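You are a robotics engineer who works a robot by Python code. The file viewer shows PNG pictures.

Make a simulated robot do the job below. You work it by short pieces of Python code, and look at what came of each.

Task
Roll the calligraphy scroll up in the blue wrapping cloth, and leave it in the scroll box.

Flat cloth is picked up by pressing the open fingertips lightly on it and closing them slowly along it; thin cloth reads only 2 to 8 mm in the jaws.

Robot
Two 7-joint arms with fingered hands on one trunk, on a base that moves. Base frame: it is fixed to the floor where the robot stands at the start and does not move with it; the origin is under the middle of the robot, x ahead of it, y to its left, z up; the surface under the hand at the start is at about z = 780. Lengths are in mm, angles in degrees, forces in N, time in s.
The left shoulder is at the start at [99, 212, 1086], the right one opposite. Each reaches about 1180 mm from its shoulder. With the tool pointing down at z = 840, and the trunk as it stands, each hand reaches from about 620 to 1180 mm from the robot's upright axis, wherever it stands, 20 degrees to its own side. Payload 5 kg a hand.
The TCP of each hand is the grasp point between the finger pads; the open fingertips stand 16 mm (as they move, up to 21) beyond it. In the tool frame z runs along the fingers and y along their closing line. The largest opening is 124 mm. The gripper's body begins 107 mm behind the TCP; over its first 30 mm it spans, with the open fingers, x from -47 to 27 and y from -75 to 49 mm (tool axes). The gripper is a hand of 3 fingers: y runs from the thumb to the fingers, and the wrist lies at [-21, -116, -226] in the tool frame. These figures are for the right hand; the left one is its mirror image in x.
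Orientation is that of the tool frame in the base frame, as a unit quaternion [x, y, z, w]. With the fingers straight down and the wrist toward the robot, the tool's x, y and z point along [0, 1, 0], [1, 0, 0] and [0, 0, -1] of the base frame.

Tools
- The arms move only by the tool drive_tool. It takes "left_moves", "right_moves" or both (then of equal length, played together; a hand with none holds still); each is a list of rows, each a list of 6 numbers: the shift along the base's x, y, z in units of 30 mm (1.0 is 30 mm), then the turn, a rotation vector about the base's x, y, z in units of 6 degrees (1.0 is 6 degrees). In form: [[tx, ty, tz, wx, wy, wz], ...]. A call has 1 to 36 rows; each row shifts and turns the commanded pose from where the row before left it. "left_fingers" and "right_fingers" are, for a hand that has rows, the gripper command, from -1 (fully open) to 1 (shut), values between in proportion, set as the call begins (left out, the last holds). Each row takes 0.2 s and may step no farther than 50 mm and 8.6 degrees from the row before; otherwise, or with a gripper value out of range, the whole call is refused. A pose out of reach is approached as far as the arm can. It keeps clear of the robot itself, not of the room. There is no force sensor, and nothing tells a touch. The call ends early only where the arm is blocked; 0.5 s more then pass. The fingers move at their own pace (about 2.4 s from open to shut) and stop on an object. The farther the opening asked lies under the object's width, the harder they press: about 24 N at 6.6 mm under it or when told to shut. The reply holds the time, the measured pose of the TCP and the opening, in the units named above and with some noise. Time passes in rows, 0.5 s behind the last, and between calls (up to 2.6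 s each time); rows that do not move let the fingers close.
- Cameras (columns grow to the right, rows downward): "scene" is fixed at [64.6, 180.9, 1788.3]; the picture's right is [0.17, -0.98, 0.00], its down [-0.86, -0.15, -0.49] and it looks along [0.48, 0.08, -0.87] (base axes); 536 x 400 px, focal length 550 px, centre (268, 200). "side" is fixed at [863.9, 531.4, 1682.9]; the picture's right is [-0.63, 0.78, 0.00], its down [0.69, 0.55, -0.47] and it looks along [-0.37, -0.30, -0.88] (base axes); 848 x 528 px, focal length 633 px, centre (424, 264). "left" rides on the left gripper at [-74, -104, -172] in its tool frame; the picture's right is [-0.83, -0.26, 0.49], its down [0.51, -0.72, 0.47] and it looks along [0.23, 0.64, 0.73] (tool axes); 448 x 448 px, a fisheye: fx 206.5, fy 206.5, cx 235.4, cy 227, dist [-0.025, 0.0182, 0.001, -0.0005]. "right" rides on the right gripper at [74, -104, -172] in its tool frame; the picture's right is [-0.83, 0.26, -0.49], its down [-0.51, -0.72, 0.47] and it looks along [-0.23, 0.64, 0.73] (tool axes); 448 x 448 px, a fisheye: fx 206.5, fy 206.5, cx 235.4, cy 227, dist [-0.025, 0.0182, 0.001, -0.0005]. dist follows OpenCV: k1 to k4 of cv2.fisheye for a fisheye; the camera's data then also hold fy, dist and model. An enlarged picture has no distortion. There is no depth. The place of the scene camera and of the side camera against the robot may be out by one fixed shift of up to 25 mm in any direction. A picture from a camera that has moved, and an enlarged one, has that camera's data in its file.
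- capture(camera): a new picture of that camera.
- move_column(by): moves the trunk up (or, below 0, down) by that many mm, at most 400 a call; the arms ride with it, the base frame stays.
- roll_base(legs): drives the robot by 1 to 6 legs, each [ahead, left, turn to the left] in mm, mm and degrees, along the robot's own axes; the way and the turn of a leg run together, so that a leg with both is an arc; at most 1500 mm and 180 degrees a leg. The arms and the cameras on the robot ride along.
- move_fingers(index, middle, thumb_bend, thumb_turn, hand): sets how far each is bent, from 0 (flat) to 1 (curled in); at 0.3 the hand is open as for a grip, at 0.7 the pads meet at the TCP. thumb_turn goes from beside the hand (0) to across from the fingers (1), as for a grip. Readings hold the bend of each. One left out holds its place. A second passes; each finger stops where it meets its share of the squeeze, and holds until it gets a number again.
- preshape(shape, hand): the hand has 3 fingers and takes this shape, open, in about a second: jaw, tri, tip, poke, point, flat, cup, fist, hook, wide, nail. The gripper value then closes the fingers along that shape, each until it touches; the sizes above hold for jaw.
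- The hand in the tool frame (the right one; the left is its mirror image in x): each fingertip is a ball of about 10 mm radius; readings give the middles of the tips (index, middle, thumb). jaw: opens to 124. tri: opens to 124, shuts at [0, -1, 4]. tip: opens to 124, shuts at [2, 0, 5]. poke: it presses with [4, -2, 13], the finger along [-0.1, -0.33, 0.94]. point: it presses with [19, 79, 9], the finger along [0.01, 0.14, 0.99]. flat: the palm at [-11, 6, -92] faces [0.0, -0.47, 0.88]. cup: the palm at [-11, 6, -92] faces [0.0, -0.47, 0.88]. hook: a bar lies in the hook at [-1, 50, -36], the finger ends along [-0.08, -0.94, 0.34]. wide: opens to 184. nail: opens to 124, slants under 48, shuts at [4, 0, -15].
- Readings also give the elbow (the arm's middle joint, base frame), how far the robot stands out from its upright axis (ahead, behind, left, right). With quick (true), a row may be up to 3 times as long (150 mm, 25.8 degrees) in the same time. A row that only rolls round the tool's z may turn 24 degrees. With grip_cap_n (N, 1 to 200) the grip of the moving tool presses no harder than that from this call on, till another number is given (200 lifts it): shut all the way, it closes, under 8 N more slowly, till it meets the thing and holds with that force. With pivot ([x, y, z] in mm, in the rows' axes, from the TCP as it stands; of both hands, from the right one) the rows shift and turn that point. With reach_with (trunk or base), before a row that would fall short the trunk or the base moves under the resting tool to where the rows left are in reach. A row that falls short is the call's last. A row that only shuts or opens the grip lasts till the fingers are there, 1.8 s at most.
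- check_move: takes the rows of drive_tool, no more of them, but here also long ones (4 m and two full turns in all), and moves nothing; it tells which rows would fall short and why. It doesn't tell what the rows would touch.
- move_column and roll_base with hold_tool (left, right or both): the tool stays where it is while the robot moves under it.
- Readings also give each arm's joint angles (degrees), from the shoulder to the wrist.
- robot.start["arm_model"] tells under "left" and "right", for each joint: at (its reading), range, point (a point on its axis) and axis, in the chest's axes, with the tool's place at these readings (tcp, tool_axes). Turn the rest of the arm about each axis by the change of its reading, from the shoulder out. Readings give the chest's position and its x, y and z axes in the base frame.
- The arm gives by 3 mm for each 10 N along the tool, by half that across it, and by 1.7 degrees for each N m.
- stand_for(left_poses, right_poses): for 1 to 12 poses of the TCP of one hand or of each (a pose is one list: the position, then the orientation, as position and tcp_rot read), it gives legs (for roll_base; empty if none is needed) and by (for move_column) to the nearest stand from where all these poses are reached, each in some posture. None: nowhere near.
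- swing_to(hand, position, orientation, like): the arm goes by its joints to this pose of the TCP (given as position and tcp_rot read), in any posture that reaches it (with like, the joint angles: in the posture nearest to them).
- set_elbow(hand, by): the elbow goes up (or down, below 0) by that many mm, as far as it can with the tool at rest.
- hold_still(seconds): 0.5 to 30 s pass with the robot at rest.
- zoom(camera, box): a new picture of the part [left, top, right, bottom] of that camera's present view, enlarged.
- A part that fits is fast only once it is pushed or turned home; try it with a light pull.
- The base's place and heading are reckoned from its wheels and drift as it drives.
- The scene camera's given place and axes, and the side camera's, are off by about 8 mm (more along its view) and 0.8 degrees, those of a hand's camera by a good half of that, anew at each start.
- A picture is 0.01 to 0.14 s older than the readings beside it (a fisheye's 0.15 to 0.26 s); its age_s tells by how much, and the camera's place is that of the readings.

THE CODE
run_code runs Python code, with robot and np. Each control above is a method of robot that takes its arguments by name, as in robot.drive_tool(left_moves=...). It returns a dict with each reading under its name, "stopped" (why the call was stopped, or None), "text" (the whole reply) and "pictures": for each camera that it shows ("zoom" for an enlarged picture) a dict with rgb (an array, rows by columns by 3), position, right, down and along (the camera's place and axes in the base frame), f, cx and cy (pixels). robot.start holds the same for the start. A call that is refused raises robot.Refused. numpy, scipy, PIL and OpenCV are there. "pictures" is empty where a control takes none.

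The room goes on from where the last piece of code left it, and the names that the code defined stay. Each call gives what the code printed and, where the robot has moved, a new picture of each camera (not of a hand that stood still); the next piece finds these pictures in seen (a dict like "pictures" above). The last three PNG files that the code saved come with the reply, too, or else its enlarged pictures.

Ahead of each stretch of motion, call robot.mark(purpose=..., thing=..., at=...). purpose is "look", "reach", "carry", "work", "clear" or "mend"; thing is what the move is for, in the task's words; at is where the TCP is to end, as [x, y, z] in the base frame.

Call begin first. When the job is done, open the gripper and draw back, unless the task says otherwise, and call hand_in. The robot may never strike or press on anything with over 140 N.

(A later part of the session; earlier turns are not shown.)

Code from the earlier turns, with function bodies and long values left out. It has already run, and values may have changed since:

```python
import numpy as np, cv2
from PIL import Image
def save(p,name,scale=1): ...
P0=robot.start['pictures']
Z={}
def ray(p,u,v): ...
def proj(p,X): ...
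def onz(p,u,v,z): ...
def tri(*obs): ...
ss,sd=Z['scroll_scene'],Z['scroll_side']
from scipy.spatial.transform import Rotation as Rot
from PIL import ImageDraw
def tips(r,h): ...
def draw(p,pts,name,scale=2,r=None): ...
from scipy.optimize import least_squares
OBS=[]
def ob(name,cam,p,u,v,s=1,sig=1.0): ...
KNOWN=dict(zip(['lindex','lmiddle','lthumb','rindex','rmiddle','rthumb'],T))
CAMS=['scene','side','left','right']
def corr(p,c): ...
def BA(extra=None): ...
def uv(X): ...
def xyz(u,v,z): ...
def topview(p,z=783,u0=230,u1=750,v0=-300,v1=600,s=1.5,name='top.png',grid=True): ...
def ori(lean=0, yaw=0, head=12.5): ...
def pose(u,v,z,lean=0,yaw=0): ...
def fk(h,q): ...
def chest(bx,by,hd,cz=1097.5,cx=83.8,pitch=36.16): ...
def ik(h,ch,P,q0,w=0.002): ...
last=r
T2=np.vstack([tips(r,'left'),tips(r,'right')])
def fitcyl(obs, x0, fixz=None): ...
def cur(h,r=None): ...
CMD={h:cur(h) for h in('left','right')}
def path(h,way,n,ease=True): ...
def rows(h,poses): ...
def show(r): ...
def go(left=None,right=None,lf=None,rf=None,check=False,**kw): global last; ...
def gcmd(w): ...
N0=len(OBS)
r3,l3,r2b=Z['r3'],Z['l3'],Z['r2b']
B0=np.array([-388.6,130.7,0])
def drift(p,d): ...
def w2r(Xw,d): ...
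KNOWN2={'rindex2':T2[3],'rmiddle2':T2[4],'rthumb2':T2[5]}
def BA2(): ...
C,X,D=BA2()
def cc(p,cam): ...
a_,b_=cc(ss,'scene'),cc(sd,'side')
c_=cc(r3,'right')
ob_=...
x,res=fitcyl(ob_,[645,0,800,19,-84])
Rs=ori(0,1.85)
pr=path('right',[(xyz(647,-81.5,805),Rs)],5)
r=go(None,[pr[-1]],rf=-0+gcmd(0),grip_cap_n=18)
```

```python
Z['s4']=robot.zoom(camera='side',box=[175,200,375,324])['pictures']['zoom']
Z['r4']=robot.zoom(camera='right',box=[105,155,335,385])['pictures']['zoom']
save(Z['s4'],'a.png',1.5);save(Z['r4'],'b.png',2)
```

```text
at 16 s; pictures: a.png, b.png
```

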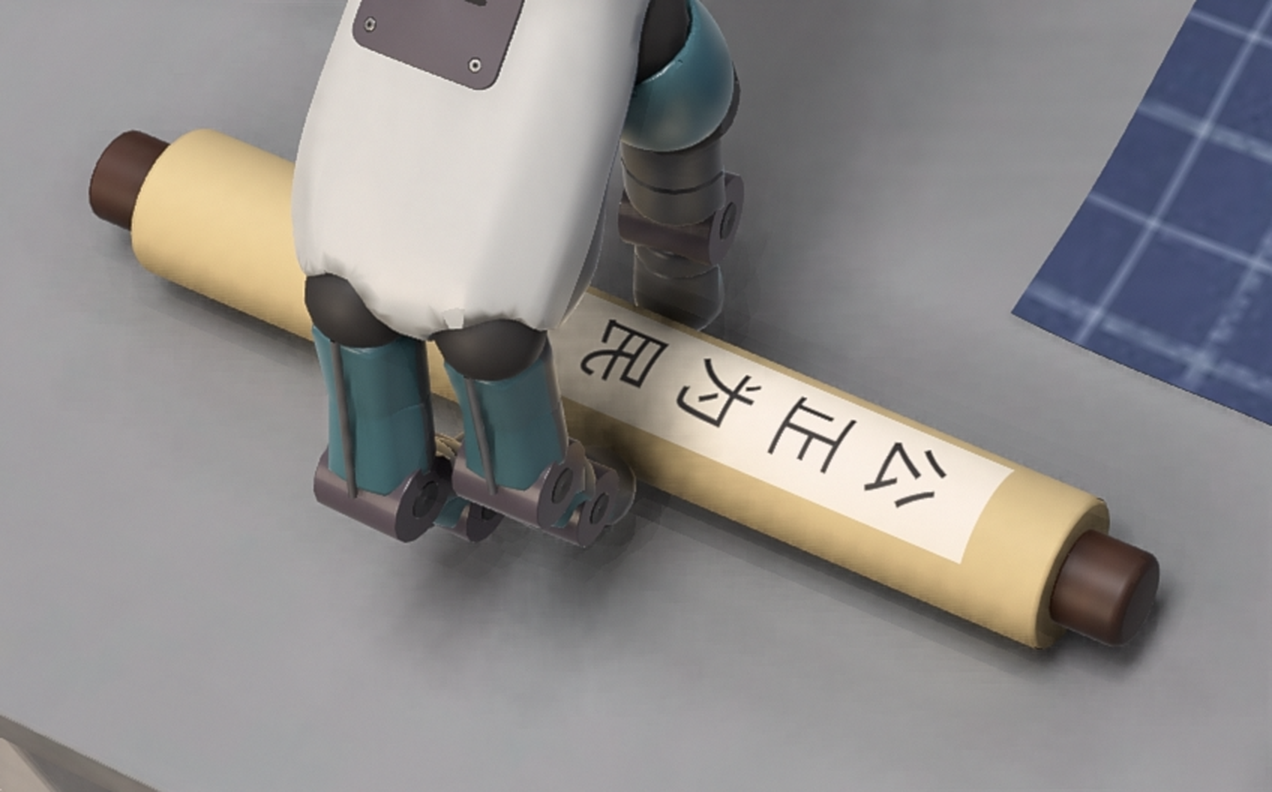

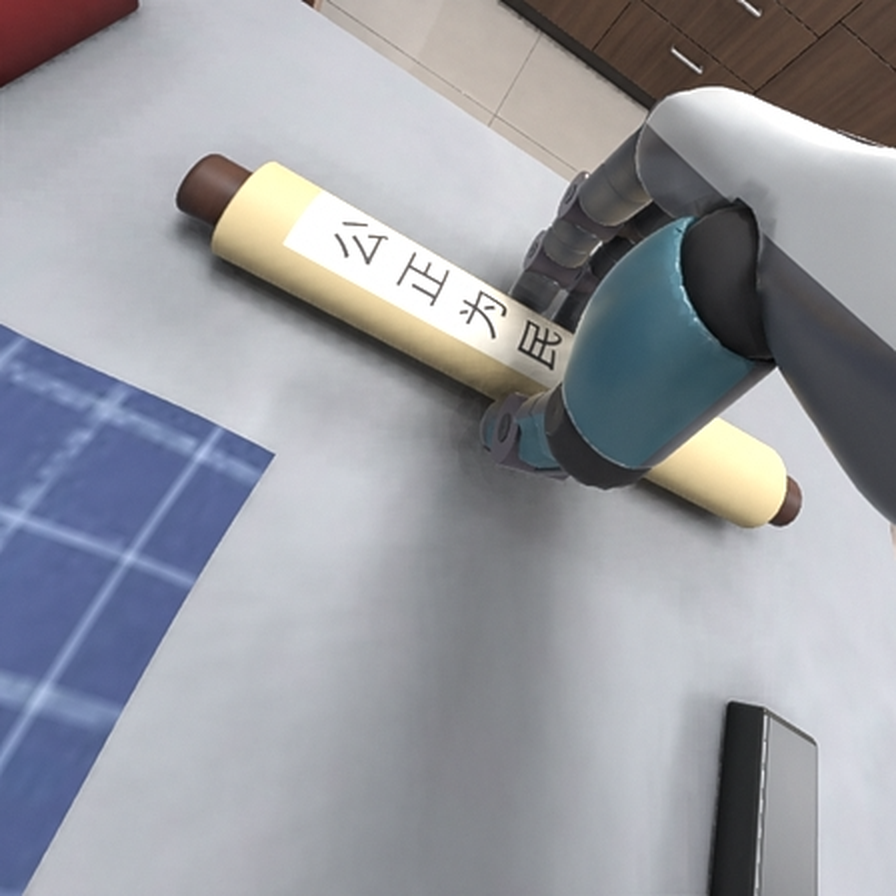

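```python
CMD['right']=cur('right')
R0=ori(0,0.05)
pr=path('right',[(xyz(632,-72,845),Rs),(xyz(540,25,868),ori(0,1)),(xyz(460,150,845),R0),(xyz(451.5,160.5,815),R0)],16)
pr+=[(xyz(451.5,160.5,810.5),R0),(xyz(451.5,160.5,808),R0)]
go(None,pr,check=True)
robot.mark(purpose='carry',thing='calligraphy scroll',at=[float(a) for a in xyz(451.5,160.5,808)])
r=go(None,pr)
Z['s5']=robot.zoom(camera='side',box=[320,120,610,330])['pictures']['zoom']
Z['r5']=robot.zoom(camera='right',box=[105,155,335,385])['pictures']['zoom']
save(Z['s5'],'a.png',1.5);save(Z['r5'],'b.png',2)
```

```text
right_moves max step 32.52607816063205 0.23532507911720527
every row is in reach
right fingertips at the last pose, as now bent (base frame): [[426.0, 266.0, 803.0], [432.0, 244.0, 803.0], [376.0, 247.0, 805.0]]
t 20.3 stopped None
left uvz [335.1 441.1 915. ] cmd [335. 440. 915.] rot [0. 0. 0.] w 43.8 bend [0.55, 0.56, 0.55, 1.0] q [-0.6, 130.1, 33.0, 127.3, 68.7, -49.0, 80.1]
right uvz [451.1 159.3 808. ] cmd [451.5 160.5 808. ] rot [0.3 0.1 0.2] w 30.4 bend [0.61, 0.61, 0.58, 1.0] q [100.3, 33.5, -63.8, 107.3, 39.0, -89.3, 61.4]
at 20 s; pictures: scene, right, side, a.png, b.png
```

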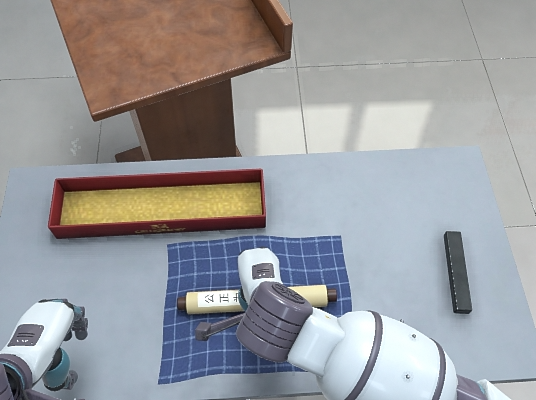

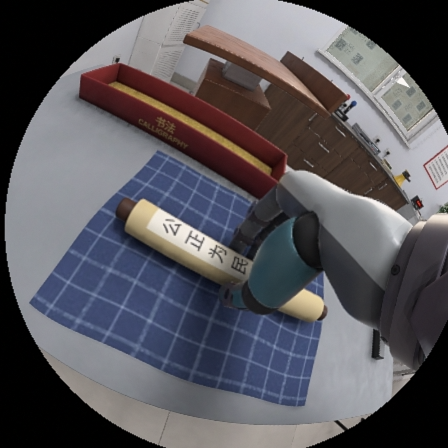

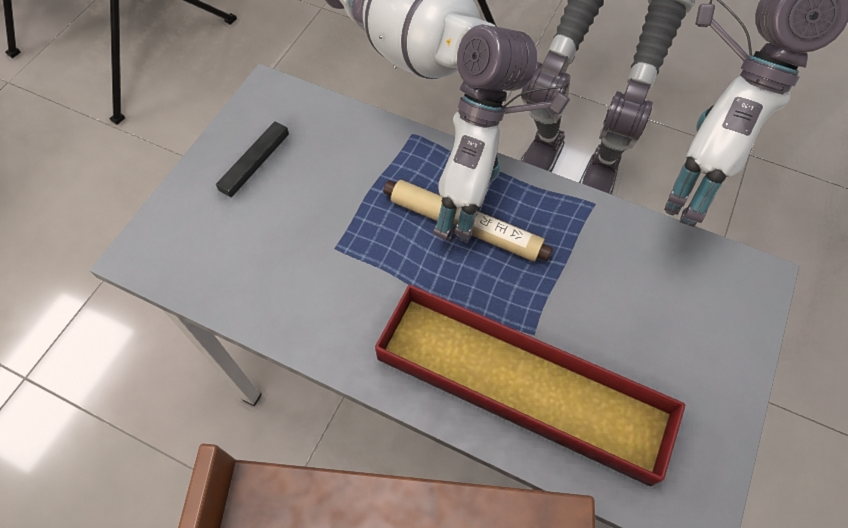

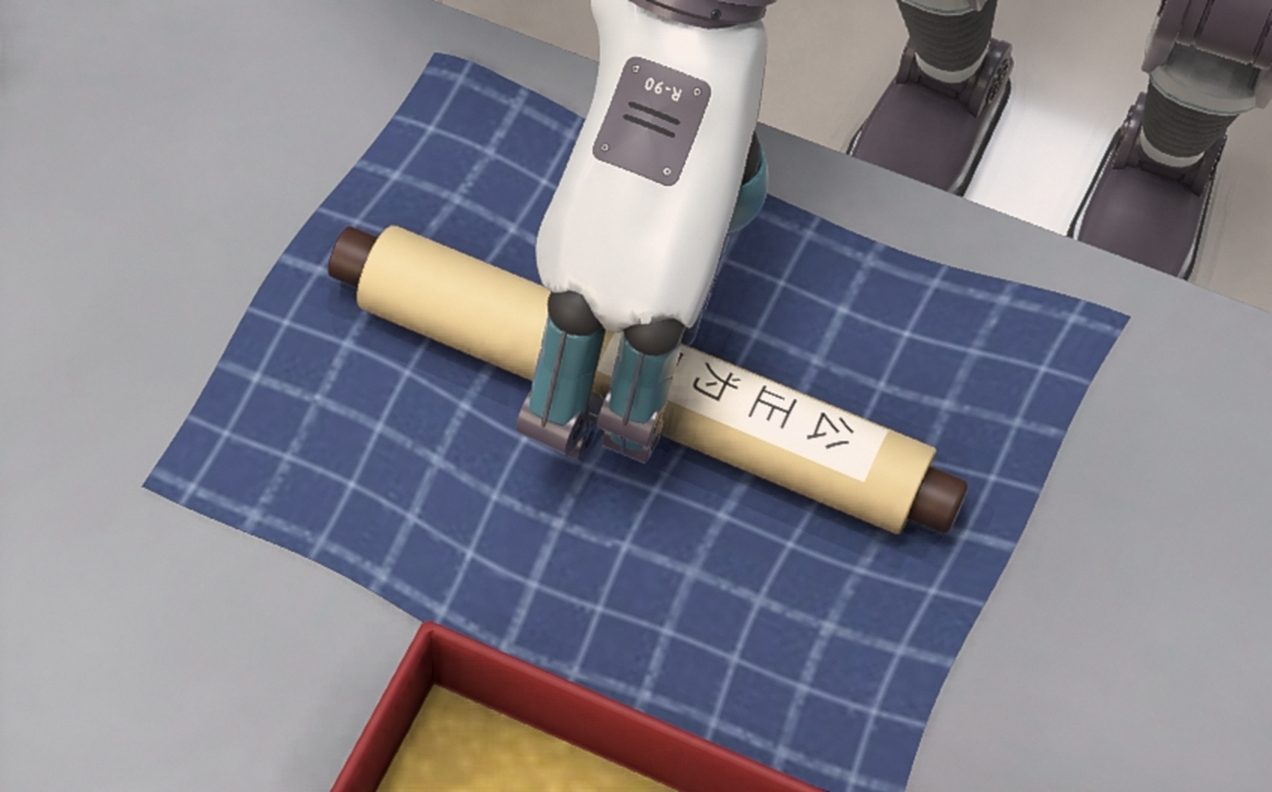

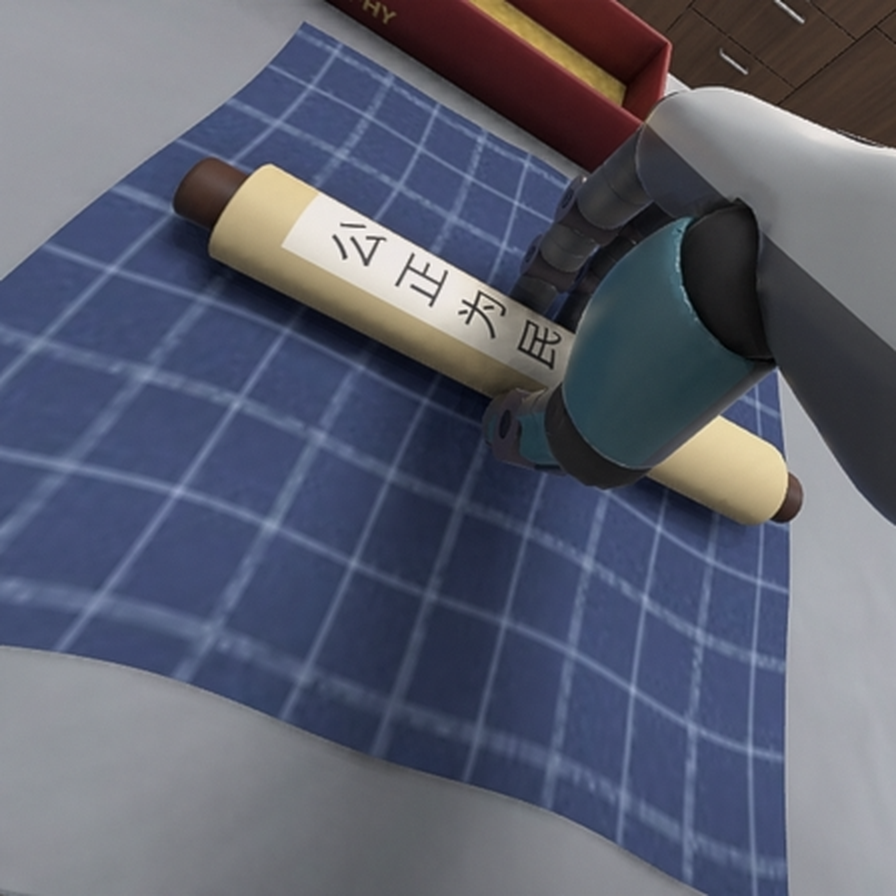

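```python
CMD['left']=cur('left')
def both(seq,vc=160,dv=112):
    return [(xyz(u,vc+dv,z),ori(l)) for u,z,l in seq],[(xyz(u,vc-dv,z),ori(l)) for u,z,l in seq]
seq=[(400,880,0),(352,840,0),(352,797,0),(285,803,0),(320,845,-5),(370,865,-12),(425,838,-20),(400,900,0),(330,870,20),(480,870,20)]
L_,R_=both(seq)
L_[0]=(xyz(345,380,900),ori());R_[0]=(xyz(450,150,870),ori())
go(L_,R_,check=True)
c=np.array(last['chest position']);ch=(c,np.array(last['chest axes']).T)
for h,PP in (('left',L_),('right',R_)):
    q=np.array(last[h+'_joint angles'])
    for p,R in PP:
        q,e,pts=ik(h,ch,list(p)+list(R.as_quat()),q,w=0.5);print(h,uv(p),q.round(),round(e,1),'elbow',uv(pts[3]).round())
```

```text
left_moves max step 150.00000000000003 20.000000000000004
right_moves max step 150.00000000000003 20.000000000000004
every row is in reach
left fingertips at the last pose, as now bent (base frame): [[442.0, 368.0, 877.0], [437.0, 391.0, 877.0], [380.0, 363.0, 857.0]]
right fingertips at the last pose, as now bent (base frame): [[479.0, 162.0, 874.0], [485.0, 139.0, 874.0], [432.0, 144.0, 856.0]]
left [345. 380. 900.] [ -6. 137.  38. 126.  67. -49.  88.] 1.5 elbow [  19.  729. 1339.]
left [352. 272. 840.] [-21. 147.  49. 123.  60. -57. 100.] 3.6 elbow [ 114.  660. 1290.]
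left [352. 272. 797.] [-27. 147.  50. 122.  54. -59. 103.] 1.3 elbow [ 133.  659. 1252.]
left [285. 272. 803.] [-26. 146.  51. 132.  52. -64. 109.] 1.5 elbow [ 123.  670. 1258.]
left [320. 272. 845.] [-23. 145.  53. 125.  65. -61.  98.] 2.9 elbow [ 111.  673. 1279.]
left [370. 272. 865.] [-24. 146.  56. 114.  79. -60.  82.] 3.8 elbow [ 120.  663. 1274.]
left [425. 272. 838.] [-35. 147.  65. 100.  86. -65.  68.] 5.2 elbow [ 152.  655. 1205.]
left [400. 272. 900.] [-30. 142.  66. 115.  67. -67.  84.] 4.2 elbow [ 120.  689. 1235.]
left [330. 272. 870.] [-36. 139.  65. 135.  34. -80. 106.] 6.1 elbow [ 118.  711. 1192.]
left [480. 272. 870.] [-38. 143.  65. 115.  34. -67.  99.] 2.1 elbow [ 141.  684. 1182.]
right [450. 150. 870.] [104.  34. -61. 108.  43. -93.  60.] 0.6 elbow [ 140. -242.  949.]
right [352.  48. 840.] [ 97.  51. -59. 125.  46. -91.  62.] 1.9 elbow [  45. -351.  946.]
right [352.  48. 797.] [ 94.  51. -61. 125.  42. -87.  63.] 0.6 elbow [  32. -355.  929.]
right [285.  48. 803.] [ 92.  55. -60. 134.  42. -91.  68.] 0.9 elbow [   8. -375.  933.]
right [320.  48. 845.] [ 98.  51. -58. 127.  51. -94.  64.] 1.5 elbow [  41. -357.  950.]
right [370.  48. 865.] [102.  46. -57. 115.  58. -97.  57.] 1.7 elbow [  78. -327.  962.]
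right [425.  48. 838.] [104.  41. -59. 101.  62. -98.  50.] 1.7 elbow [ 110. -290.  957.]
right [400.  48. 900.] [103.  47. -56. 117.  51. -93.  57.] 2.2 elbow [  78. -330.  968.]
right [330.  48. 870.] [ 92.  55. -58. 137.  26. -87.  69.] 4.3 elbow [   6. -378.  937.]
right [480.  48. 870.] [ 97.  47. -59. 117.  26. -76.  61.] 1.8 elbow [  59. -333.  932.]
at 20 s; pictures: scene, side
```

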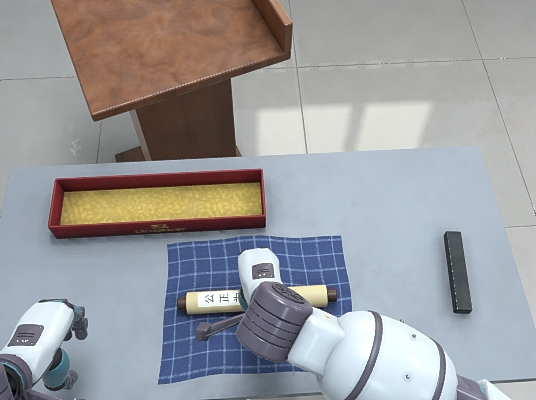

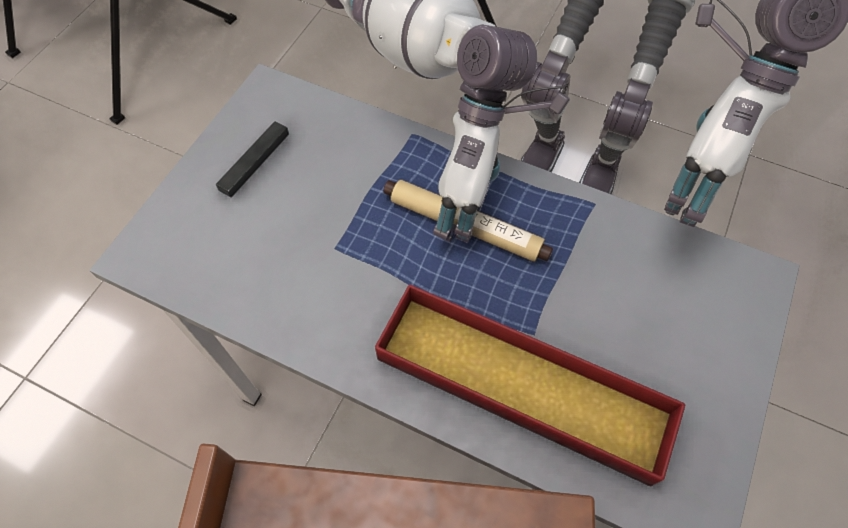

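```python
CMD['right']=cur('right');CMD['left']=cur('left')
p0=CMD['right'][0];u0,v0,z0=uv(p0)
robot.mark(purpose='clear',thing='calligraphy scroll',at=[float(a) for a in xyz(u0-2,v0,858)])
pr=[CMD['right']]*3+path('right',[(xyz(u0-2,v0,858),ori())],4)
r=go(None,pr,rf=gcmd(56))
pl=path('left',[(xyz(346,330,870),ori()),(xyz(351,271,820),ori())],9)
pr=path('right',[(xyz(400,100,862),ori()),(xyz(351,49,820),ori())],9)
robot.mark(purpose='reach',thing='blue wrapping cloth',at=[float(a) for a in xyz(351,49,797)])
r=go(pl,pr,lf=gcmd(38),rf=gcmd(38))
print(r['left_fingertips'],r['right_fingertips'])
```

```text
t 23.2 stopped None
left uvz [334.8 441.2 915.1] cmd [335.1 441.1 915. ] rot [0. 0. 0.] w 43.8 bend [0.55, 0.56, 0.55, 1.0] q [-0.9, 130.1, 33.0, 127.3, 68.5, -48.9, 80.2]
right uvz [447.  159.7 857.8] cmd [449.1 159.3 858. ] rot [-0.3 -0.1  0.2] w 56.1 bend [0.52, 0.52, 0.52, 1.0] q [103.6, 33.1, -62.1, 108.1, 42.0, -93.2, 60.6]
t 25.5 stopped None
left uvz [352.6 271.2 821.2] cmd [351. 271. 820.] rot [0.1 0.1 0.1] w 37.6 bend [0.58, 0.58, 0.58, 1.0] q [-34.2, 142.0, 61.5, 122.8, 54.9, -67.0, 95.7]
right uvz [351.6  49.6 819.5] cmd [351.  49. 820.] rot [-0.3 -0.1 -0.3] w 38.2 bend [0.58, 0.58, 0.58, 1.0] q [95.1, 50.7, -59.5, 125.2, 43.2, -89.8, 63.1]
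[[-7.8, 28.2, 5.0], [16.8, 28.4, 3.4], [-0.8, -29.9, 4.2]] [[9.5, 29.5, 5.1], [-15.0, 28.3, 4.3], [0.5, -30.2, 3.8]]
at 25 s; pictures: scene, right, left, side
```

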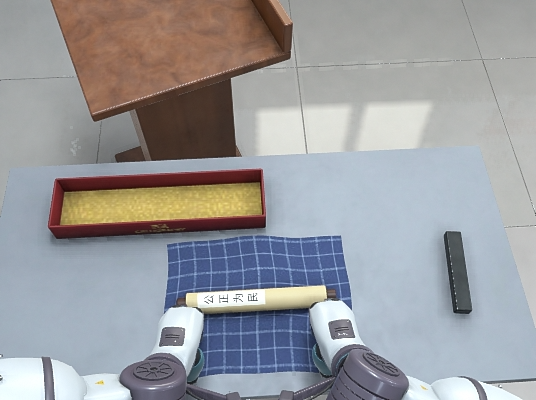

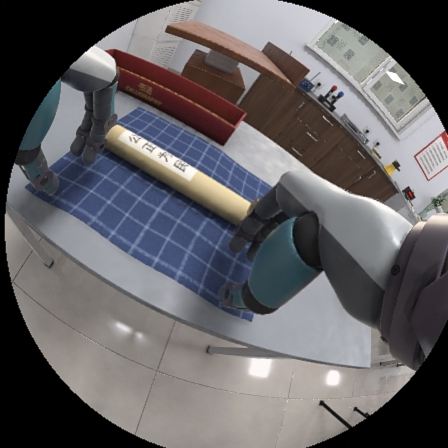

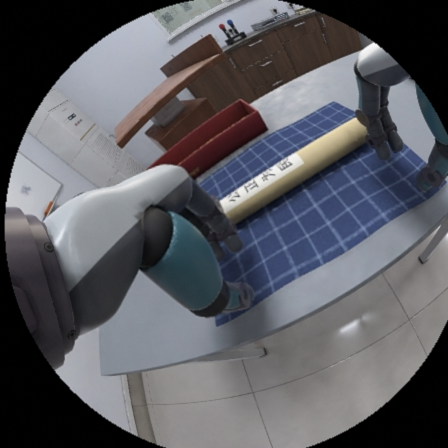

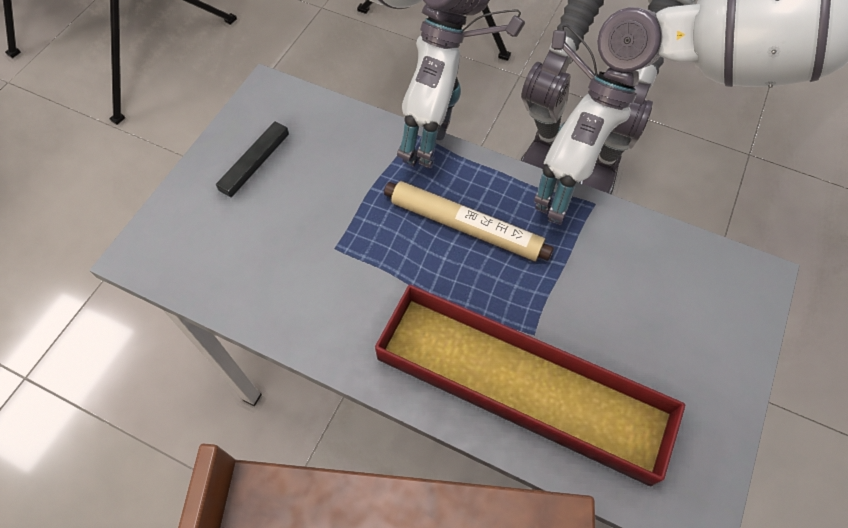

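```python
Z['r6']=robot.zoom(camera='right',box=[15,100,135,220])['pictures']['zoom']
Z['l6']=robot.zoom(camera='left',box=[340,100,448,208])['pictures']['zoom']
Z['r7']=robot.zoom(camera='right',box=[170,210,290,330])['pictures']['zoom']
Z['l7']=robot.zoom(camera='left',box=[180,210,300,330])['pictures']['zoom']
TT=np.vstack([tips(last,'left'),tips(last,'right')]);print([uv(t) for t in TT])
G=[np.r_[t[:2],784] for t in TT]
def draw2(p,balls,dots,scale=2):
    im=Image.fromarray(np.asarray(p['rgb']).astype(np.uint8)); im=im.resize((int(im.width*scale),int(im.height*scale)),Image.LANCZOS)
    d=ImageDraw.Draw(im)
    for Xb in balls:
        dd=np.array(Xb)-p['position']
        if dd@p['along']<=1: continue
        dd/=np.linalg.norm(dd);e1=np.cross(dd,[0,0,1]);e1/=np.linalg.norm(e1);e2=np.cross(dd,e1)
        d.line([tuple(proj(p,Xb+10*(e1*np.cos(a)+e2*np.sin(a)))*scale) for a in np.linspace(0,2*np.pi,25)],fill=(255,0,0))
    for Xd in dots:
        u,v=proj(p,Xd)*scale;d.ellipse([u-3,v-3,u+3,v+3],fill=(255,255,0))
    return im
def side_by(ims,name):
    o=Image.new('RGB',(sum(i.width for i in ims),max(i.height for i in ims)));x=0
    for i in ims:o.paste(i,(x,0));x+=i.width
    o.save(name)
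side_by([draw2(cc(Z['r6'],'right'),TT,G,1.6),draw2(cc(Z['l6'],'left'),TT,G,1.6)],'a.png')
side_by([draw2(cc(Z['l7'],'left'),TT,G,1.6),draw2(cc(Z['r7'],'right'),TT,G,1.6)],'b.png')
side_by([topview(cc(seen[h],h),z=784,u0=270,u1=520,v0=-30,v1=350,s=2,name=None) for h in('left','right')],'c.png')
```

```text
[array([380.8, 263.5, 816.2]), array([380.9, 288.1, 817.8]), array([322.7, 270.4, 817. ]), array([381.1,  58.9, 814.4]), array([379.8,  34.4, 815.3]), array([321.4,  50.2, 815.7])]
at 25 s; pictures: a.png, b.png, c.png
```

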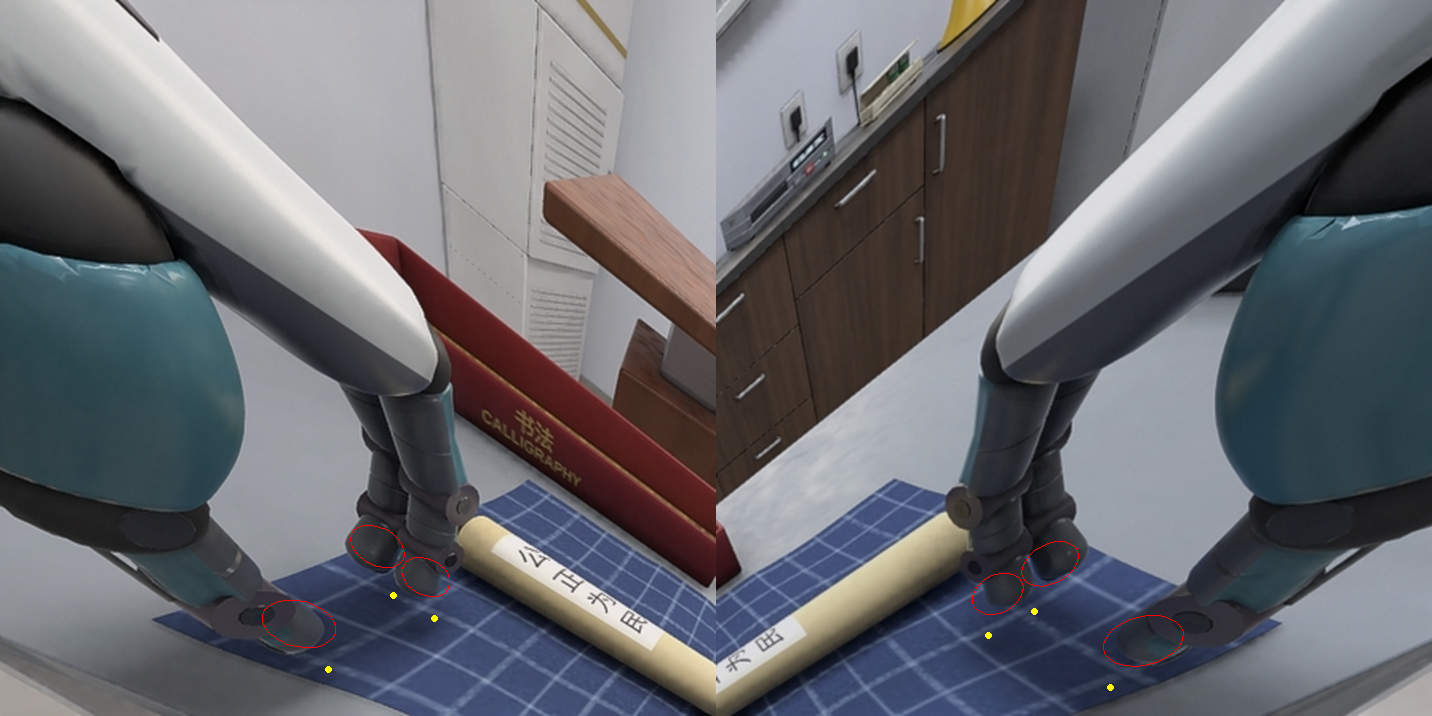

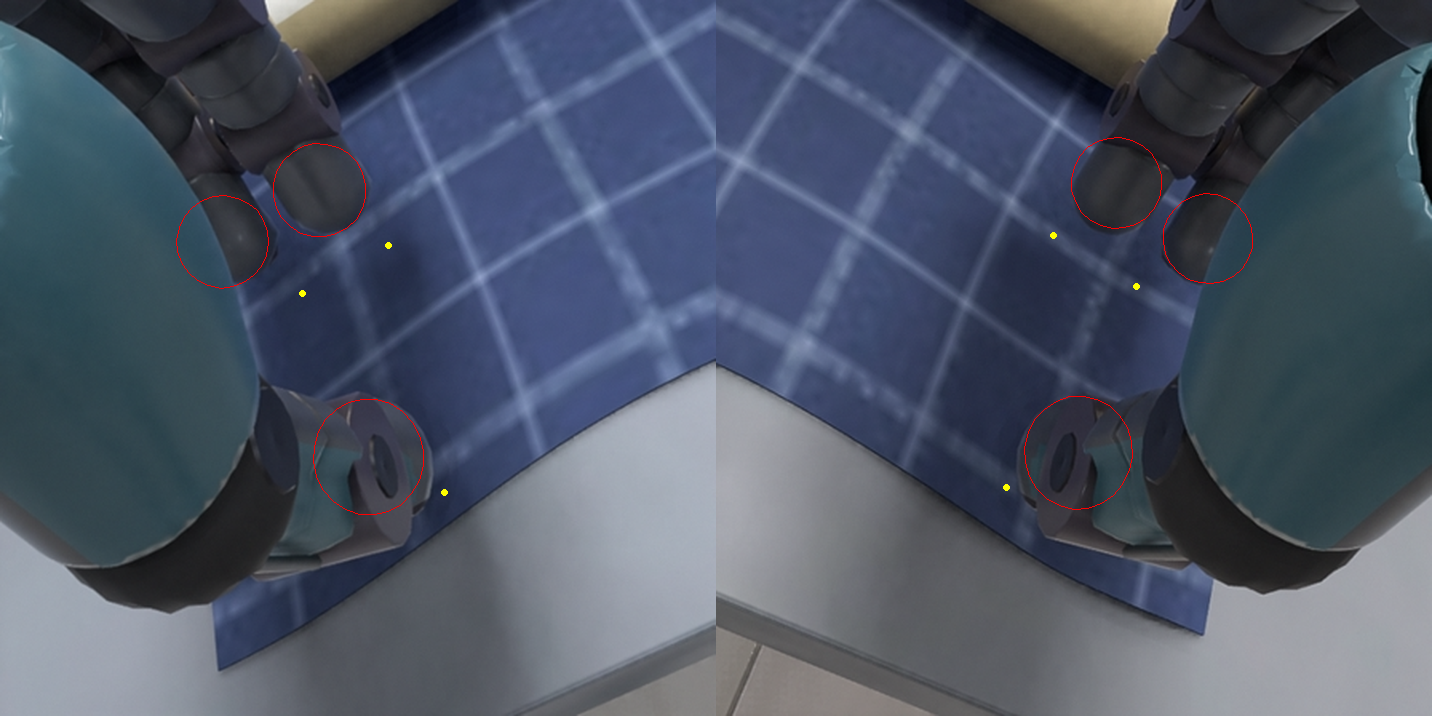

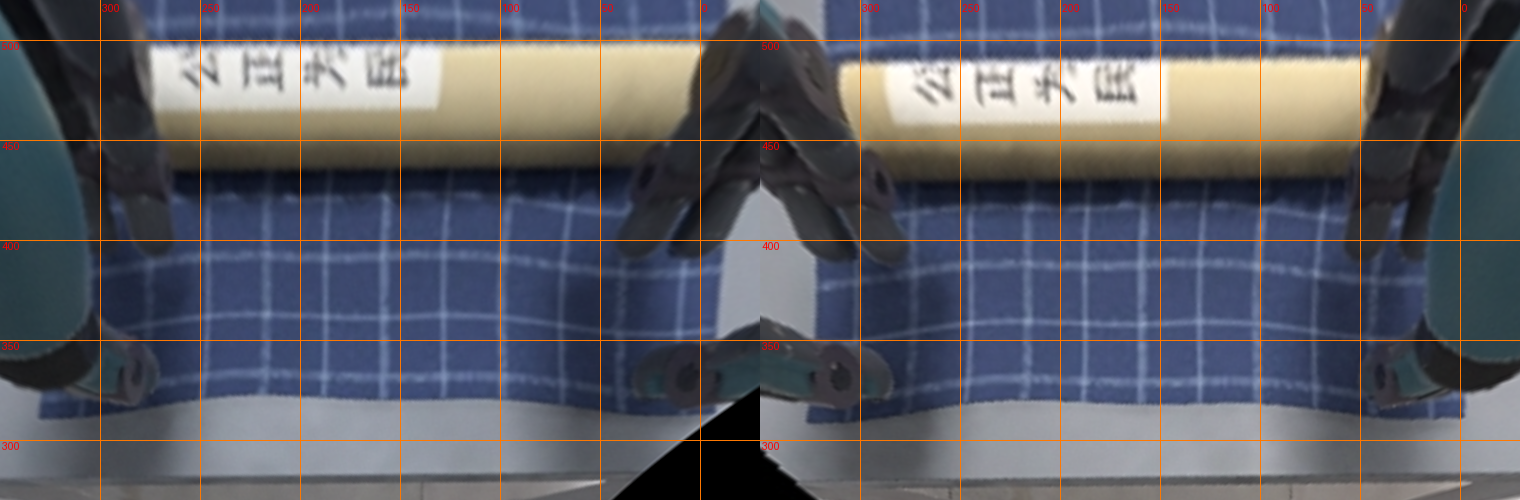

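```python
ob('cNL','left',Z['l7'],219,671,1.6,2);ob('cNR','right',Z['r7'],1203-716,635,1.6,2)
ob('cNL','right',Z['r6'],152,620,1.6,2);ob('cNR','left',Z['l6'],1282-716,623,1.6,2)
ob('cFL','right',Z['r6'],528,479,1.6,1.5);ob('cFR','left',Z['l6'],895-716,479,1.6,1.5)
KNOWN2.update(li3=TT[0],lm3=TT[1],ri3=TT[3],rm3=TT[4])
ob('li3','left',Z['l7'],322,192,1.6,3);ob('ri3','right',Z['r7'],1116-716,187,1.6,3)
ob('li3','right',Z['r6'],419,574,1.6,3);ob('lm3','right',Z['r6'],371,546,1.6,3)
ob('ri3','left',Z['l6'],1003-716,590,1.6,3);ob('rm3','left',Z['l6'],1058-716,560,1.6,3)
C,X,D=BA2()
side_by([topview(cc(seen[h],h),z=X['cNL'][2],u0=270,u1=520,v0=-30,v1=350,s=2,name=None) for h in('left','right')],'c.png')
```

```text
cost 34.408146328675784 shift [  3.2   2.  -23.9] drift [-2.35, -0.49, -0.03]
scene [-1.91, 7.22, 35.92, 0.39, 0.77, 0.27]
side [0.56, 12.94, 22.75, -0.02, 0.07, 0.21]
left [-1.64, 0.52, 3.93, 0.02, -0.13, 0.33]
right [1.55, 0.04, -6.35, 0.04, -0.11, 0.39]
bFL [706.6 543.6 827.3] [1.8 1.6 1.8]
bFR [710.  135.2 827.3] [1.2 1.2 1.8]
bNL [600.2 542.6 827.3] [2.  2.2 1.8]
bNR [603.8 133.7 827.2] [1.2 1.3 1.8]
cFL [575.5 326.9 779.5] [1.2 1.  1.3]
cFR [577.9 -13.7 779.7] [1.  1.  1.3]
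cNL [313.5 333.1 779.4] [1.2 1.3 1.3]
cNR [314.9  -7.  779.3] [1.2 1.3 1.3]
fFR [698.5 142.1 795.7] [1.4 1.3 2.3]
knobL [644.3  60.  799.4] [1.3 1.4 2.7]
knobR [ 653.8 -228.1  797.7] [1.6 2.2 3. ]
labFL [658.6  21.8 811.2] [1.1 1.4 3.1]
labFR [661.9 -98.2 811.1] [1.2 2.1 3.7]
labNL [632.5  21.2 812. ] [0.9 0.9 1.3]
labNR [636.  -98.  812.8] [1.  1.  1.5]
res 28 right bNR [-2.4 -0.4]
res 38 scene fFR [-1.9 -0. ]
res 40 left fFR [ 3.7 -0.7]
res 41 right fFR [0.8 1.8]
res 49 right cFR [-0.6  1.6]
res 53 left cNL [0.1 2.3]
res 62 right cNR [ 1.6 -0.8]
res 63 right cNL [ 0.2 -1.8]
at 25 s; pictures: c.png
```

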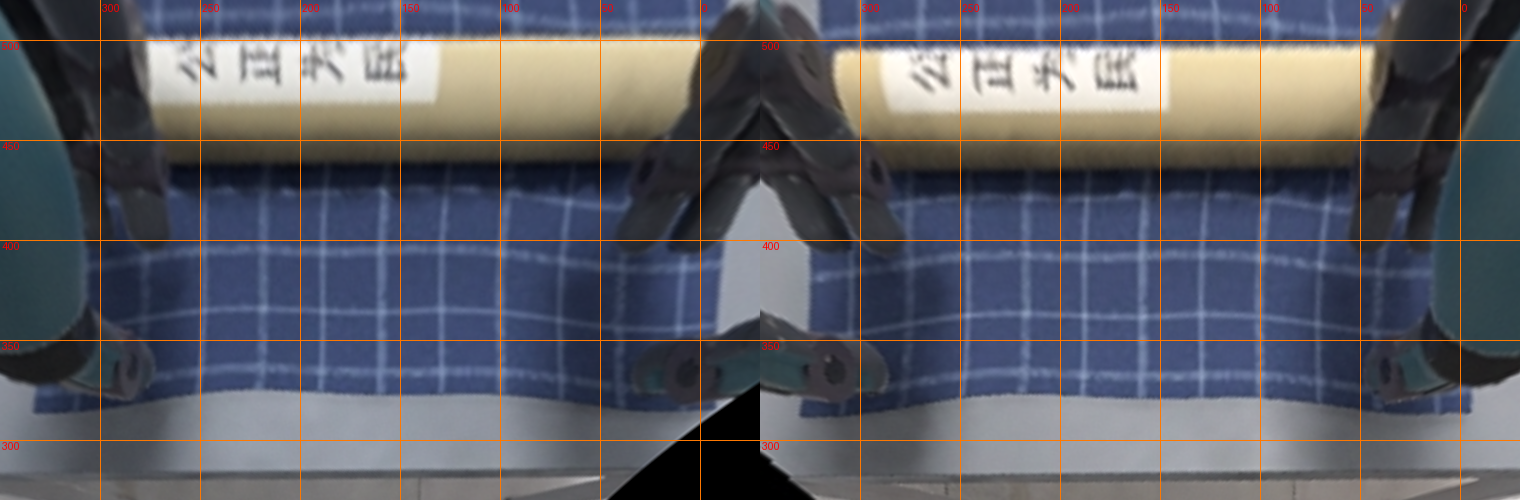

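```python
CMD['right']=cur('right');CMD['left']=cur('left')
zs=[812,803,797,794,792.5]
pl=[(xyz(354.5,271,z),ori()) for z in zs];pr=[(xyz(354.5,49.5,z),ori()) for z in zs]
robot.mark(purpose='reach',thing='blue wrapping cloth',at=[float(a) for a in xyz(354.5,49.5,792.5)])
r=go(pl,pr)
print(r['left_fingertips'],r['right_fingertips'])
def look_pinch():
    TT=np.vstack([tips(last,'left'),tips(last,'right')])
    a=robot.zoom(camera='right',box=[15,100,135,220])['pictures']['zoom'];b=robot.zoom(camera='left',box=[340,100,448,208])['pictures']['zoom']
    c=robot.zoom(camera='right',box=[170,200,290,320])['pictures']['zoom'];d=robot.zoom(camera='left',box=[180,200,300,320])['pictures']['zoom']
    side_by([draw2(a,[],[],1.6),draw2(b,[],[],1.6)],'a.png');side_by([draw2(d,[],[],1.6),draw2(c,[],[],1.6)],'b.png')
look_pinch()
```

```text
t 26.9 stopped None
left uvz [350.8 272.  796.7] cmd [354.5 271.  792.5] rot [-0.2  0.   0. ] w 38.9 bend [0.58, 0.58, 0.57, 1.0] q [-39.1, 141.1, 63.9, 122.4, 51.4, -68.4, 95.3]
right uvz [354.7  49.6 796.1] cmd [354.5  49.5 792.5] rot [ 0.2 -0.3  0.3] w 38.3 bend [0.57, 0.58, 0.57, 1.0] q [93.1, 51.1, -60.0, 124.5, 41.4, -86.9, 62.8]
[[-7.8, 28.2, 5.0], [16.8, 28.4, 3.4], [-0.9, -29.5, 3.0]] [[9.5, 29.5, 5.1], [-15.0, 28.3, 4.3], [0.5, -30.2, 3.8]]
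at 27 s; pictures: scene, right, left, side, a.png, b.png
```

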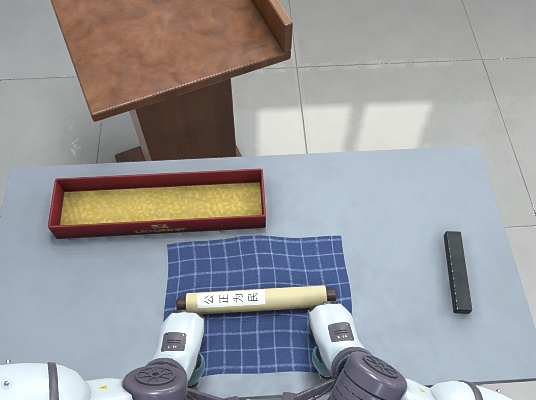

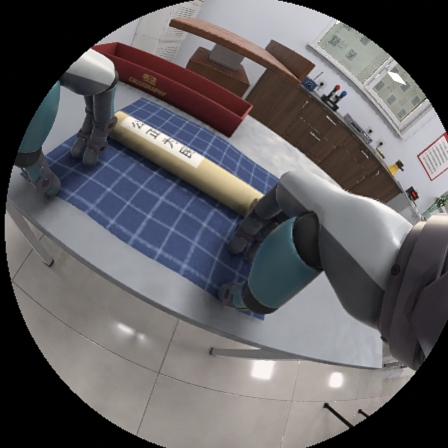

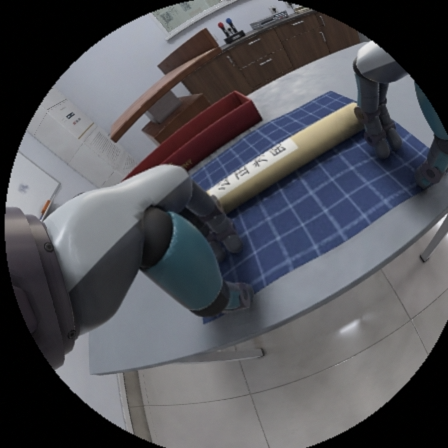

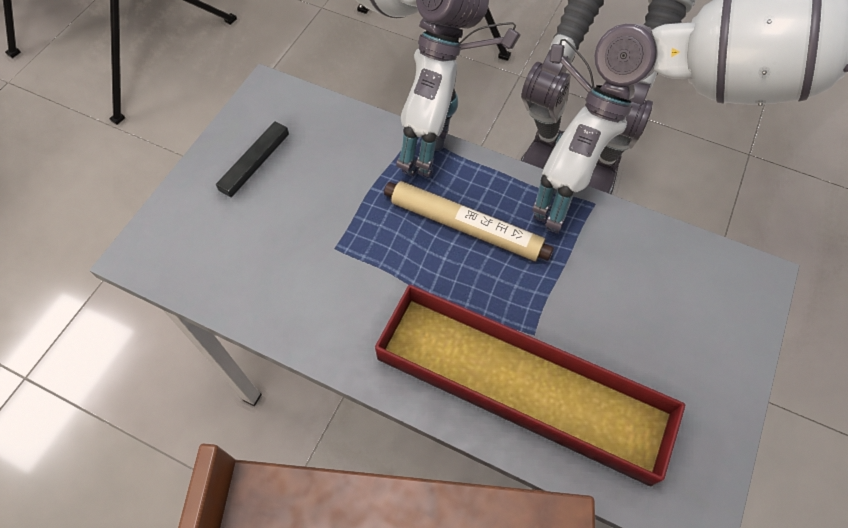

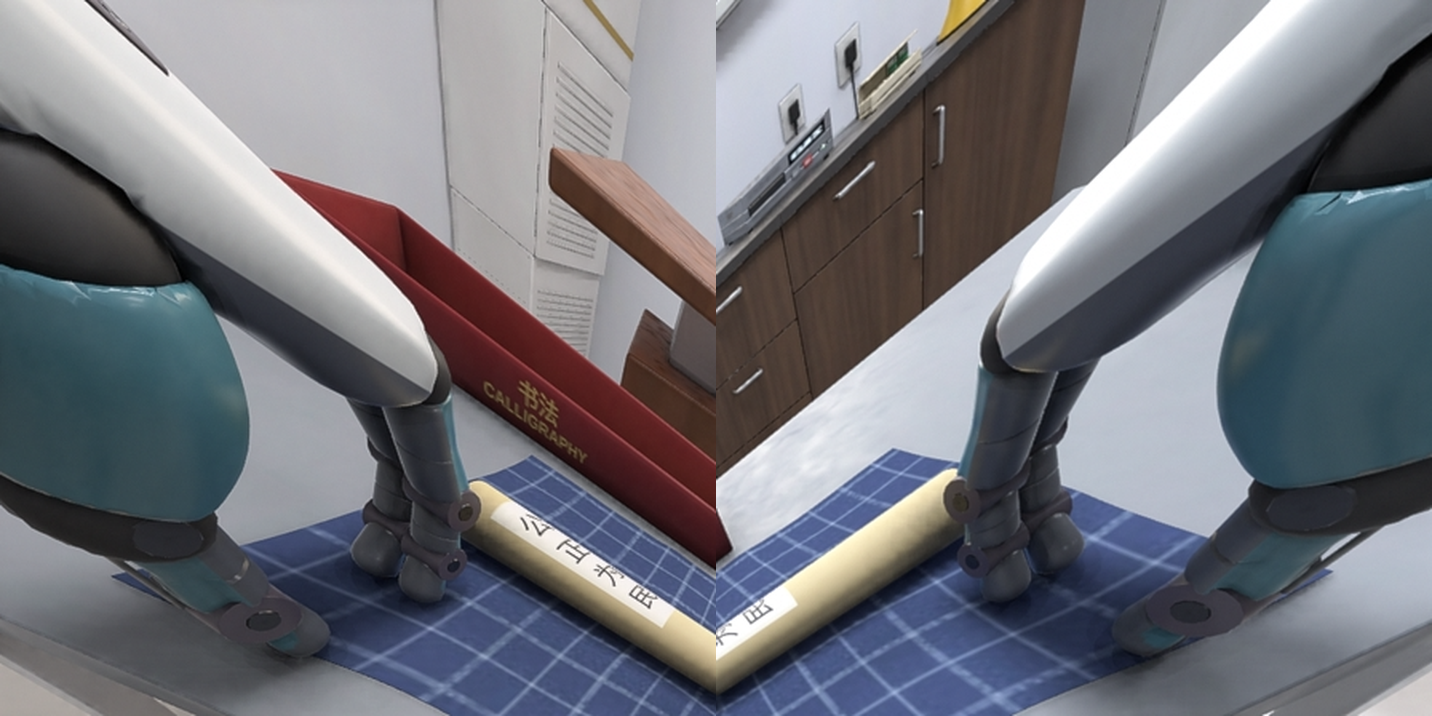

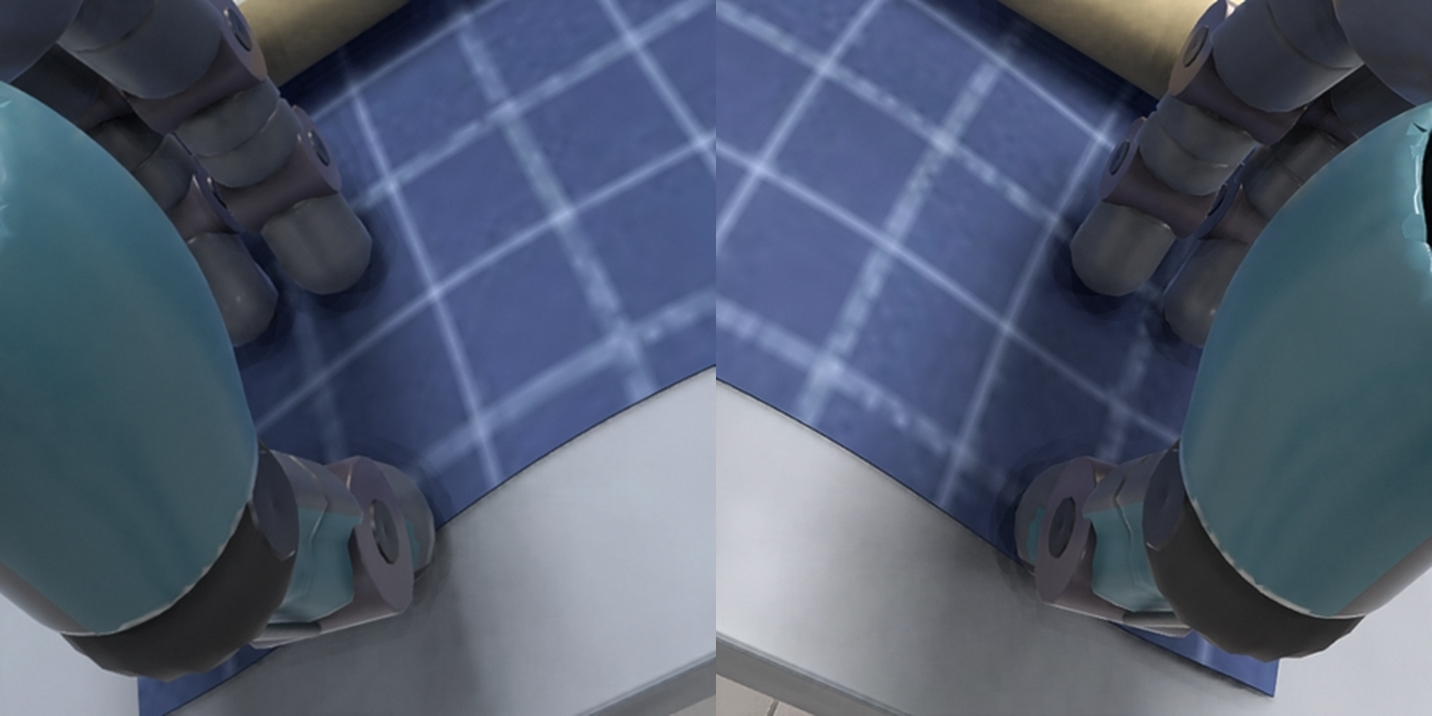

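```python
robot.mark(purpose='reach',thing='blue wrapping cloth',at=[float(a) for a in xyz(340,49.5,796)])
du=[-1,-4,-8,-12,-14,-14,-14];dz=[0.7,1.0,1.2,1.2,1.2,1.2,1.2]
pl=[(xyz(354.5+a,271,792.5+b),ori()) for a,b in zip(du,dz)];pr=[(xyz(354.5+a,49.5,792.5+b),ori()) for a,b in zip(du,dz)]
r=go(pl,pr,lf=1,rf=1,grip_cap_n=200)
print(r['left_fingertips'],r['right_fingertips'])
look_pinch()
```

```text
t 28.7 stopped None
left uvz [338.6 270.  795.7] cmd [340.5 271.  793.7] rot [-0.2 -0.1  0. ] w 3.5 bend [0.7, 0.7, 0.67, 1.0] q [-38.9, 141.0, 63.7, 124.3, 50.9, -69.4, 96.8]
right uvz [340.2  48.8 797.3] cmd [340.5  49.5 793.7] rot [ 0.3 -0.2  0.2] w 0.0 bend [0.7, 0.7, 0.69, 1.0] q [92.5, 51.7, -59.8, 126.3, 41.4, -87.7, 63.7]
[[-8.3, 8.9, 5.0], [14.1, 6.1, 4.8], [0.1, -14.5, 2.1]] [[8.9, 4.9, 6.1], [-15.3, 8.1, 4.7], [0.3, -12.6, 3.7]]
at 29 s; pictures: scene, right, left, side, a.png, b.png
```

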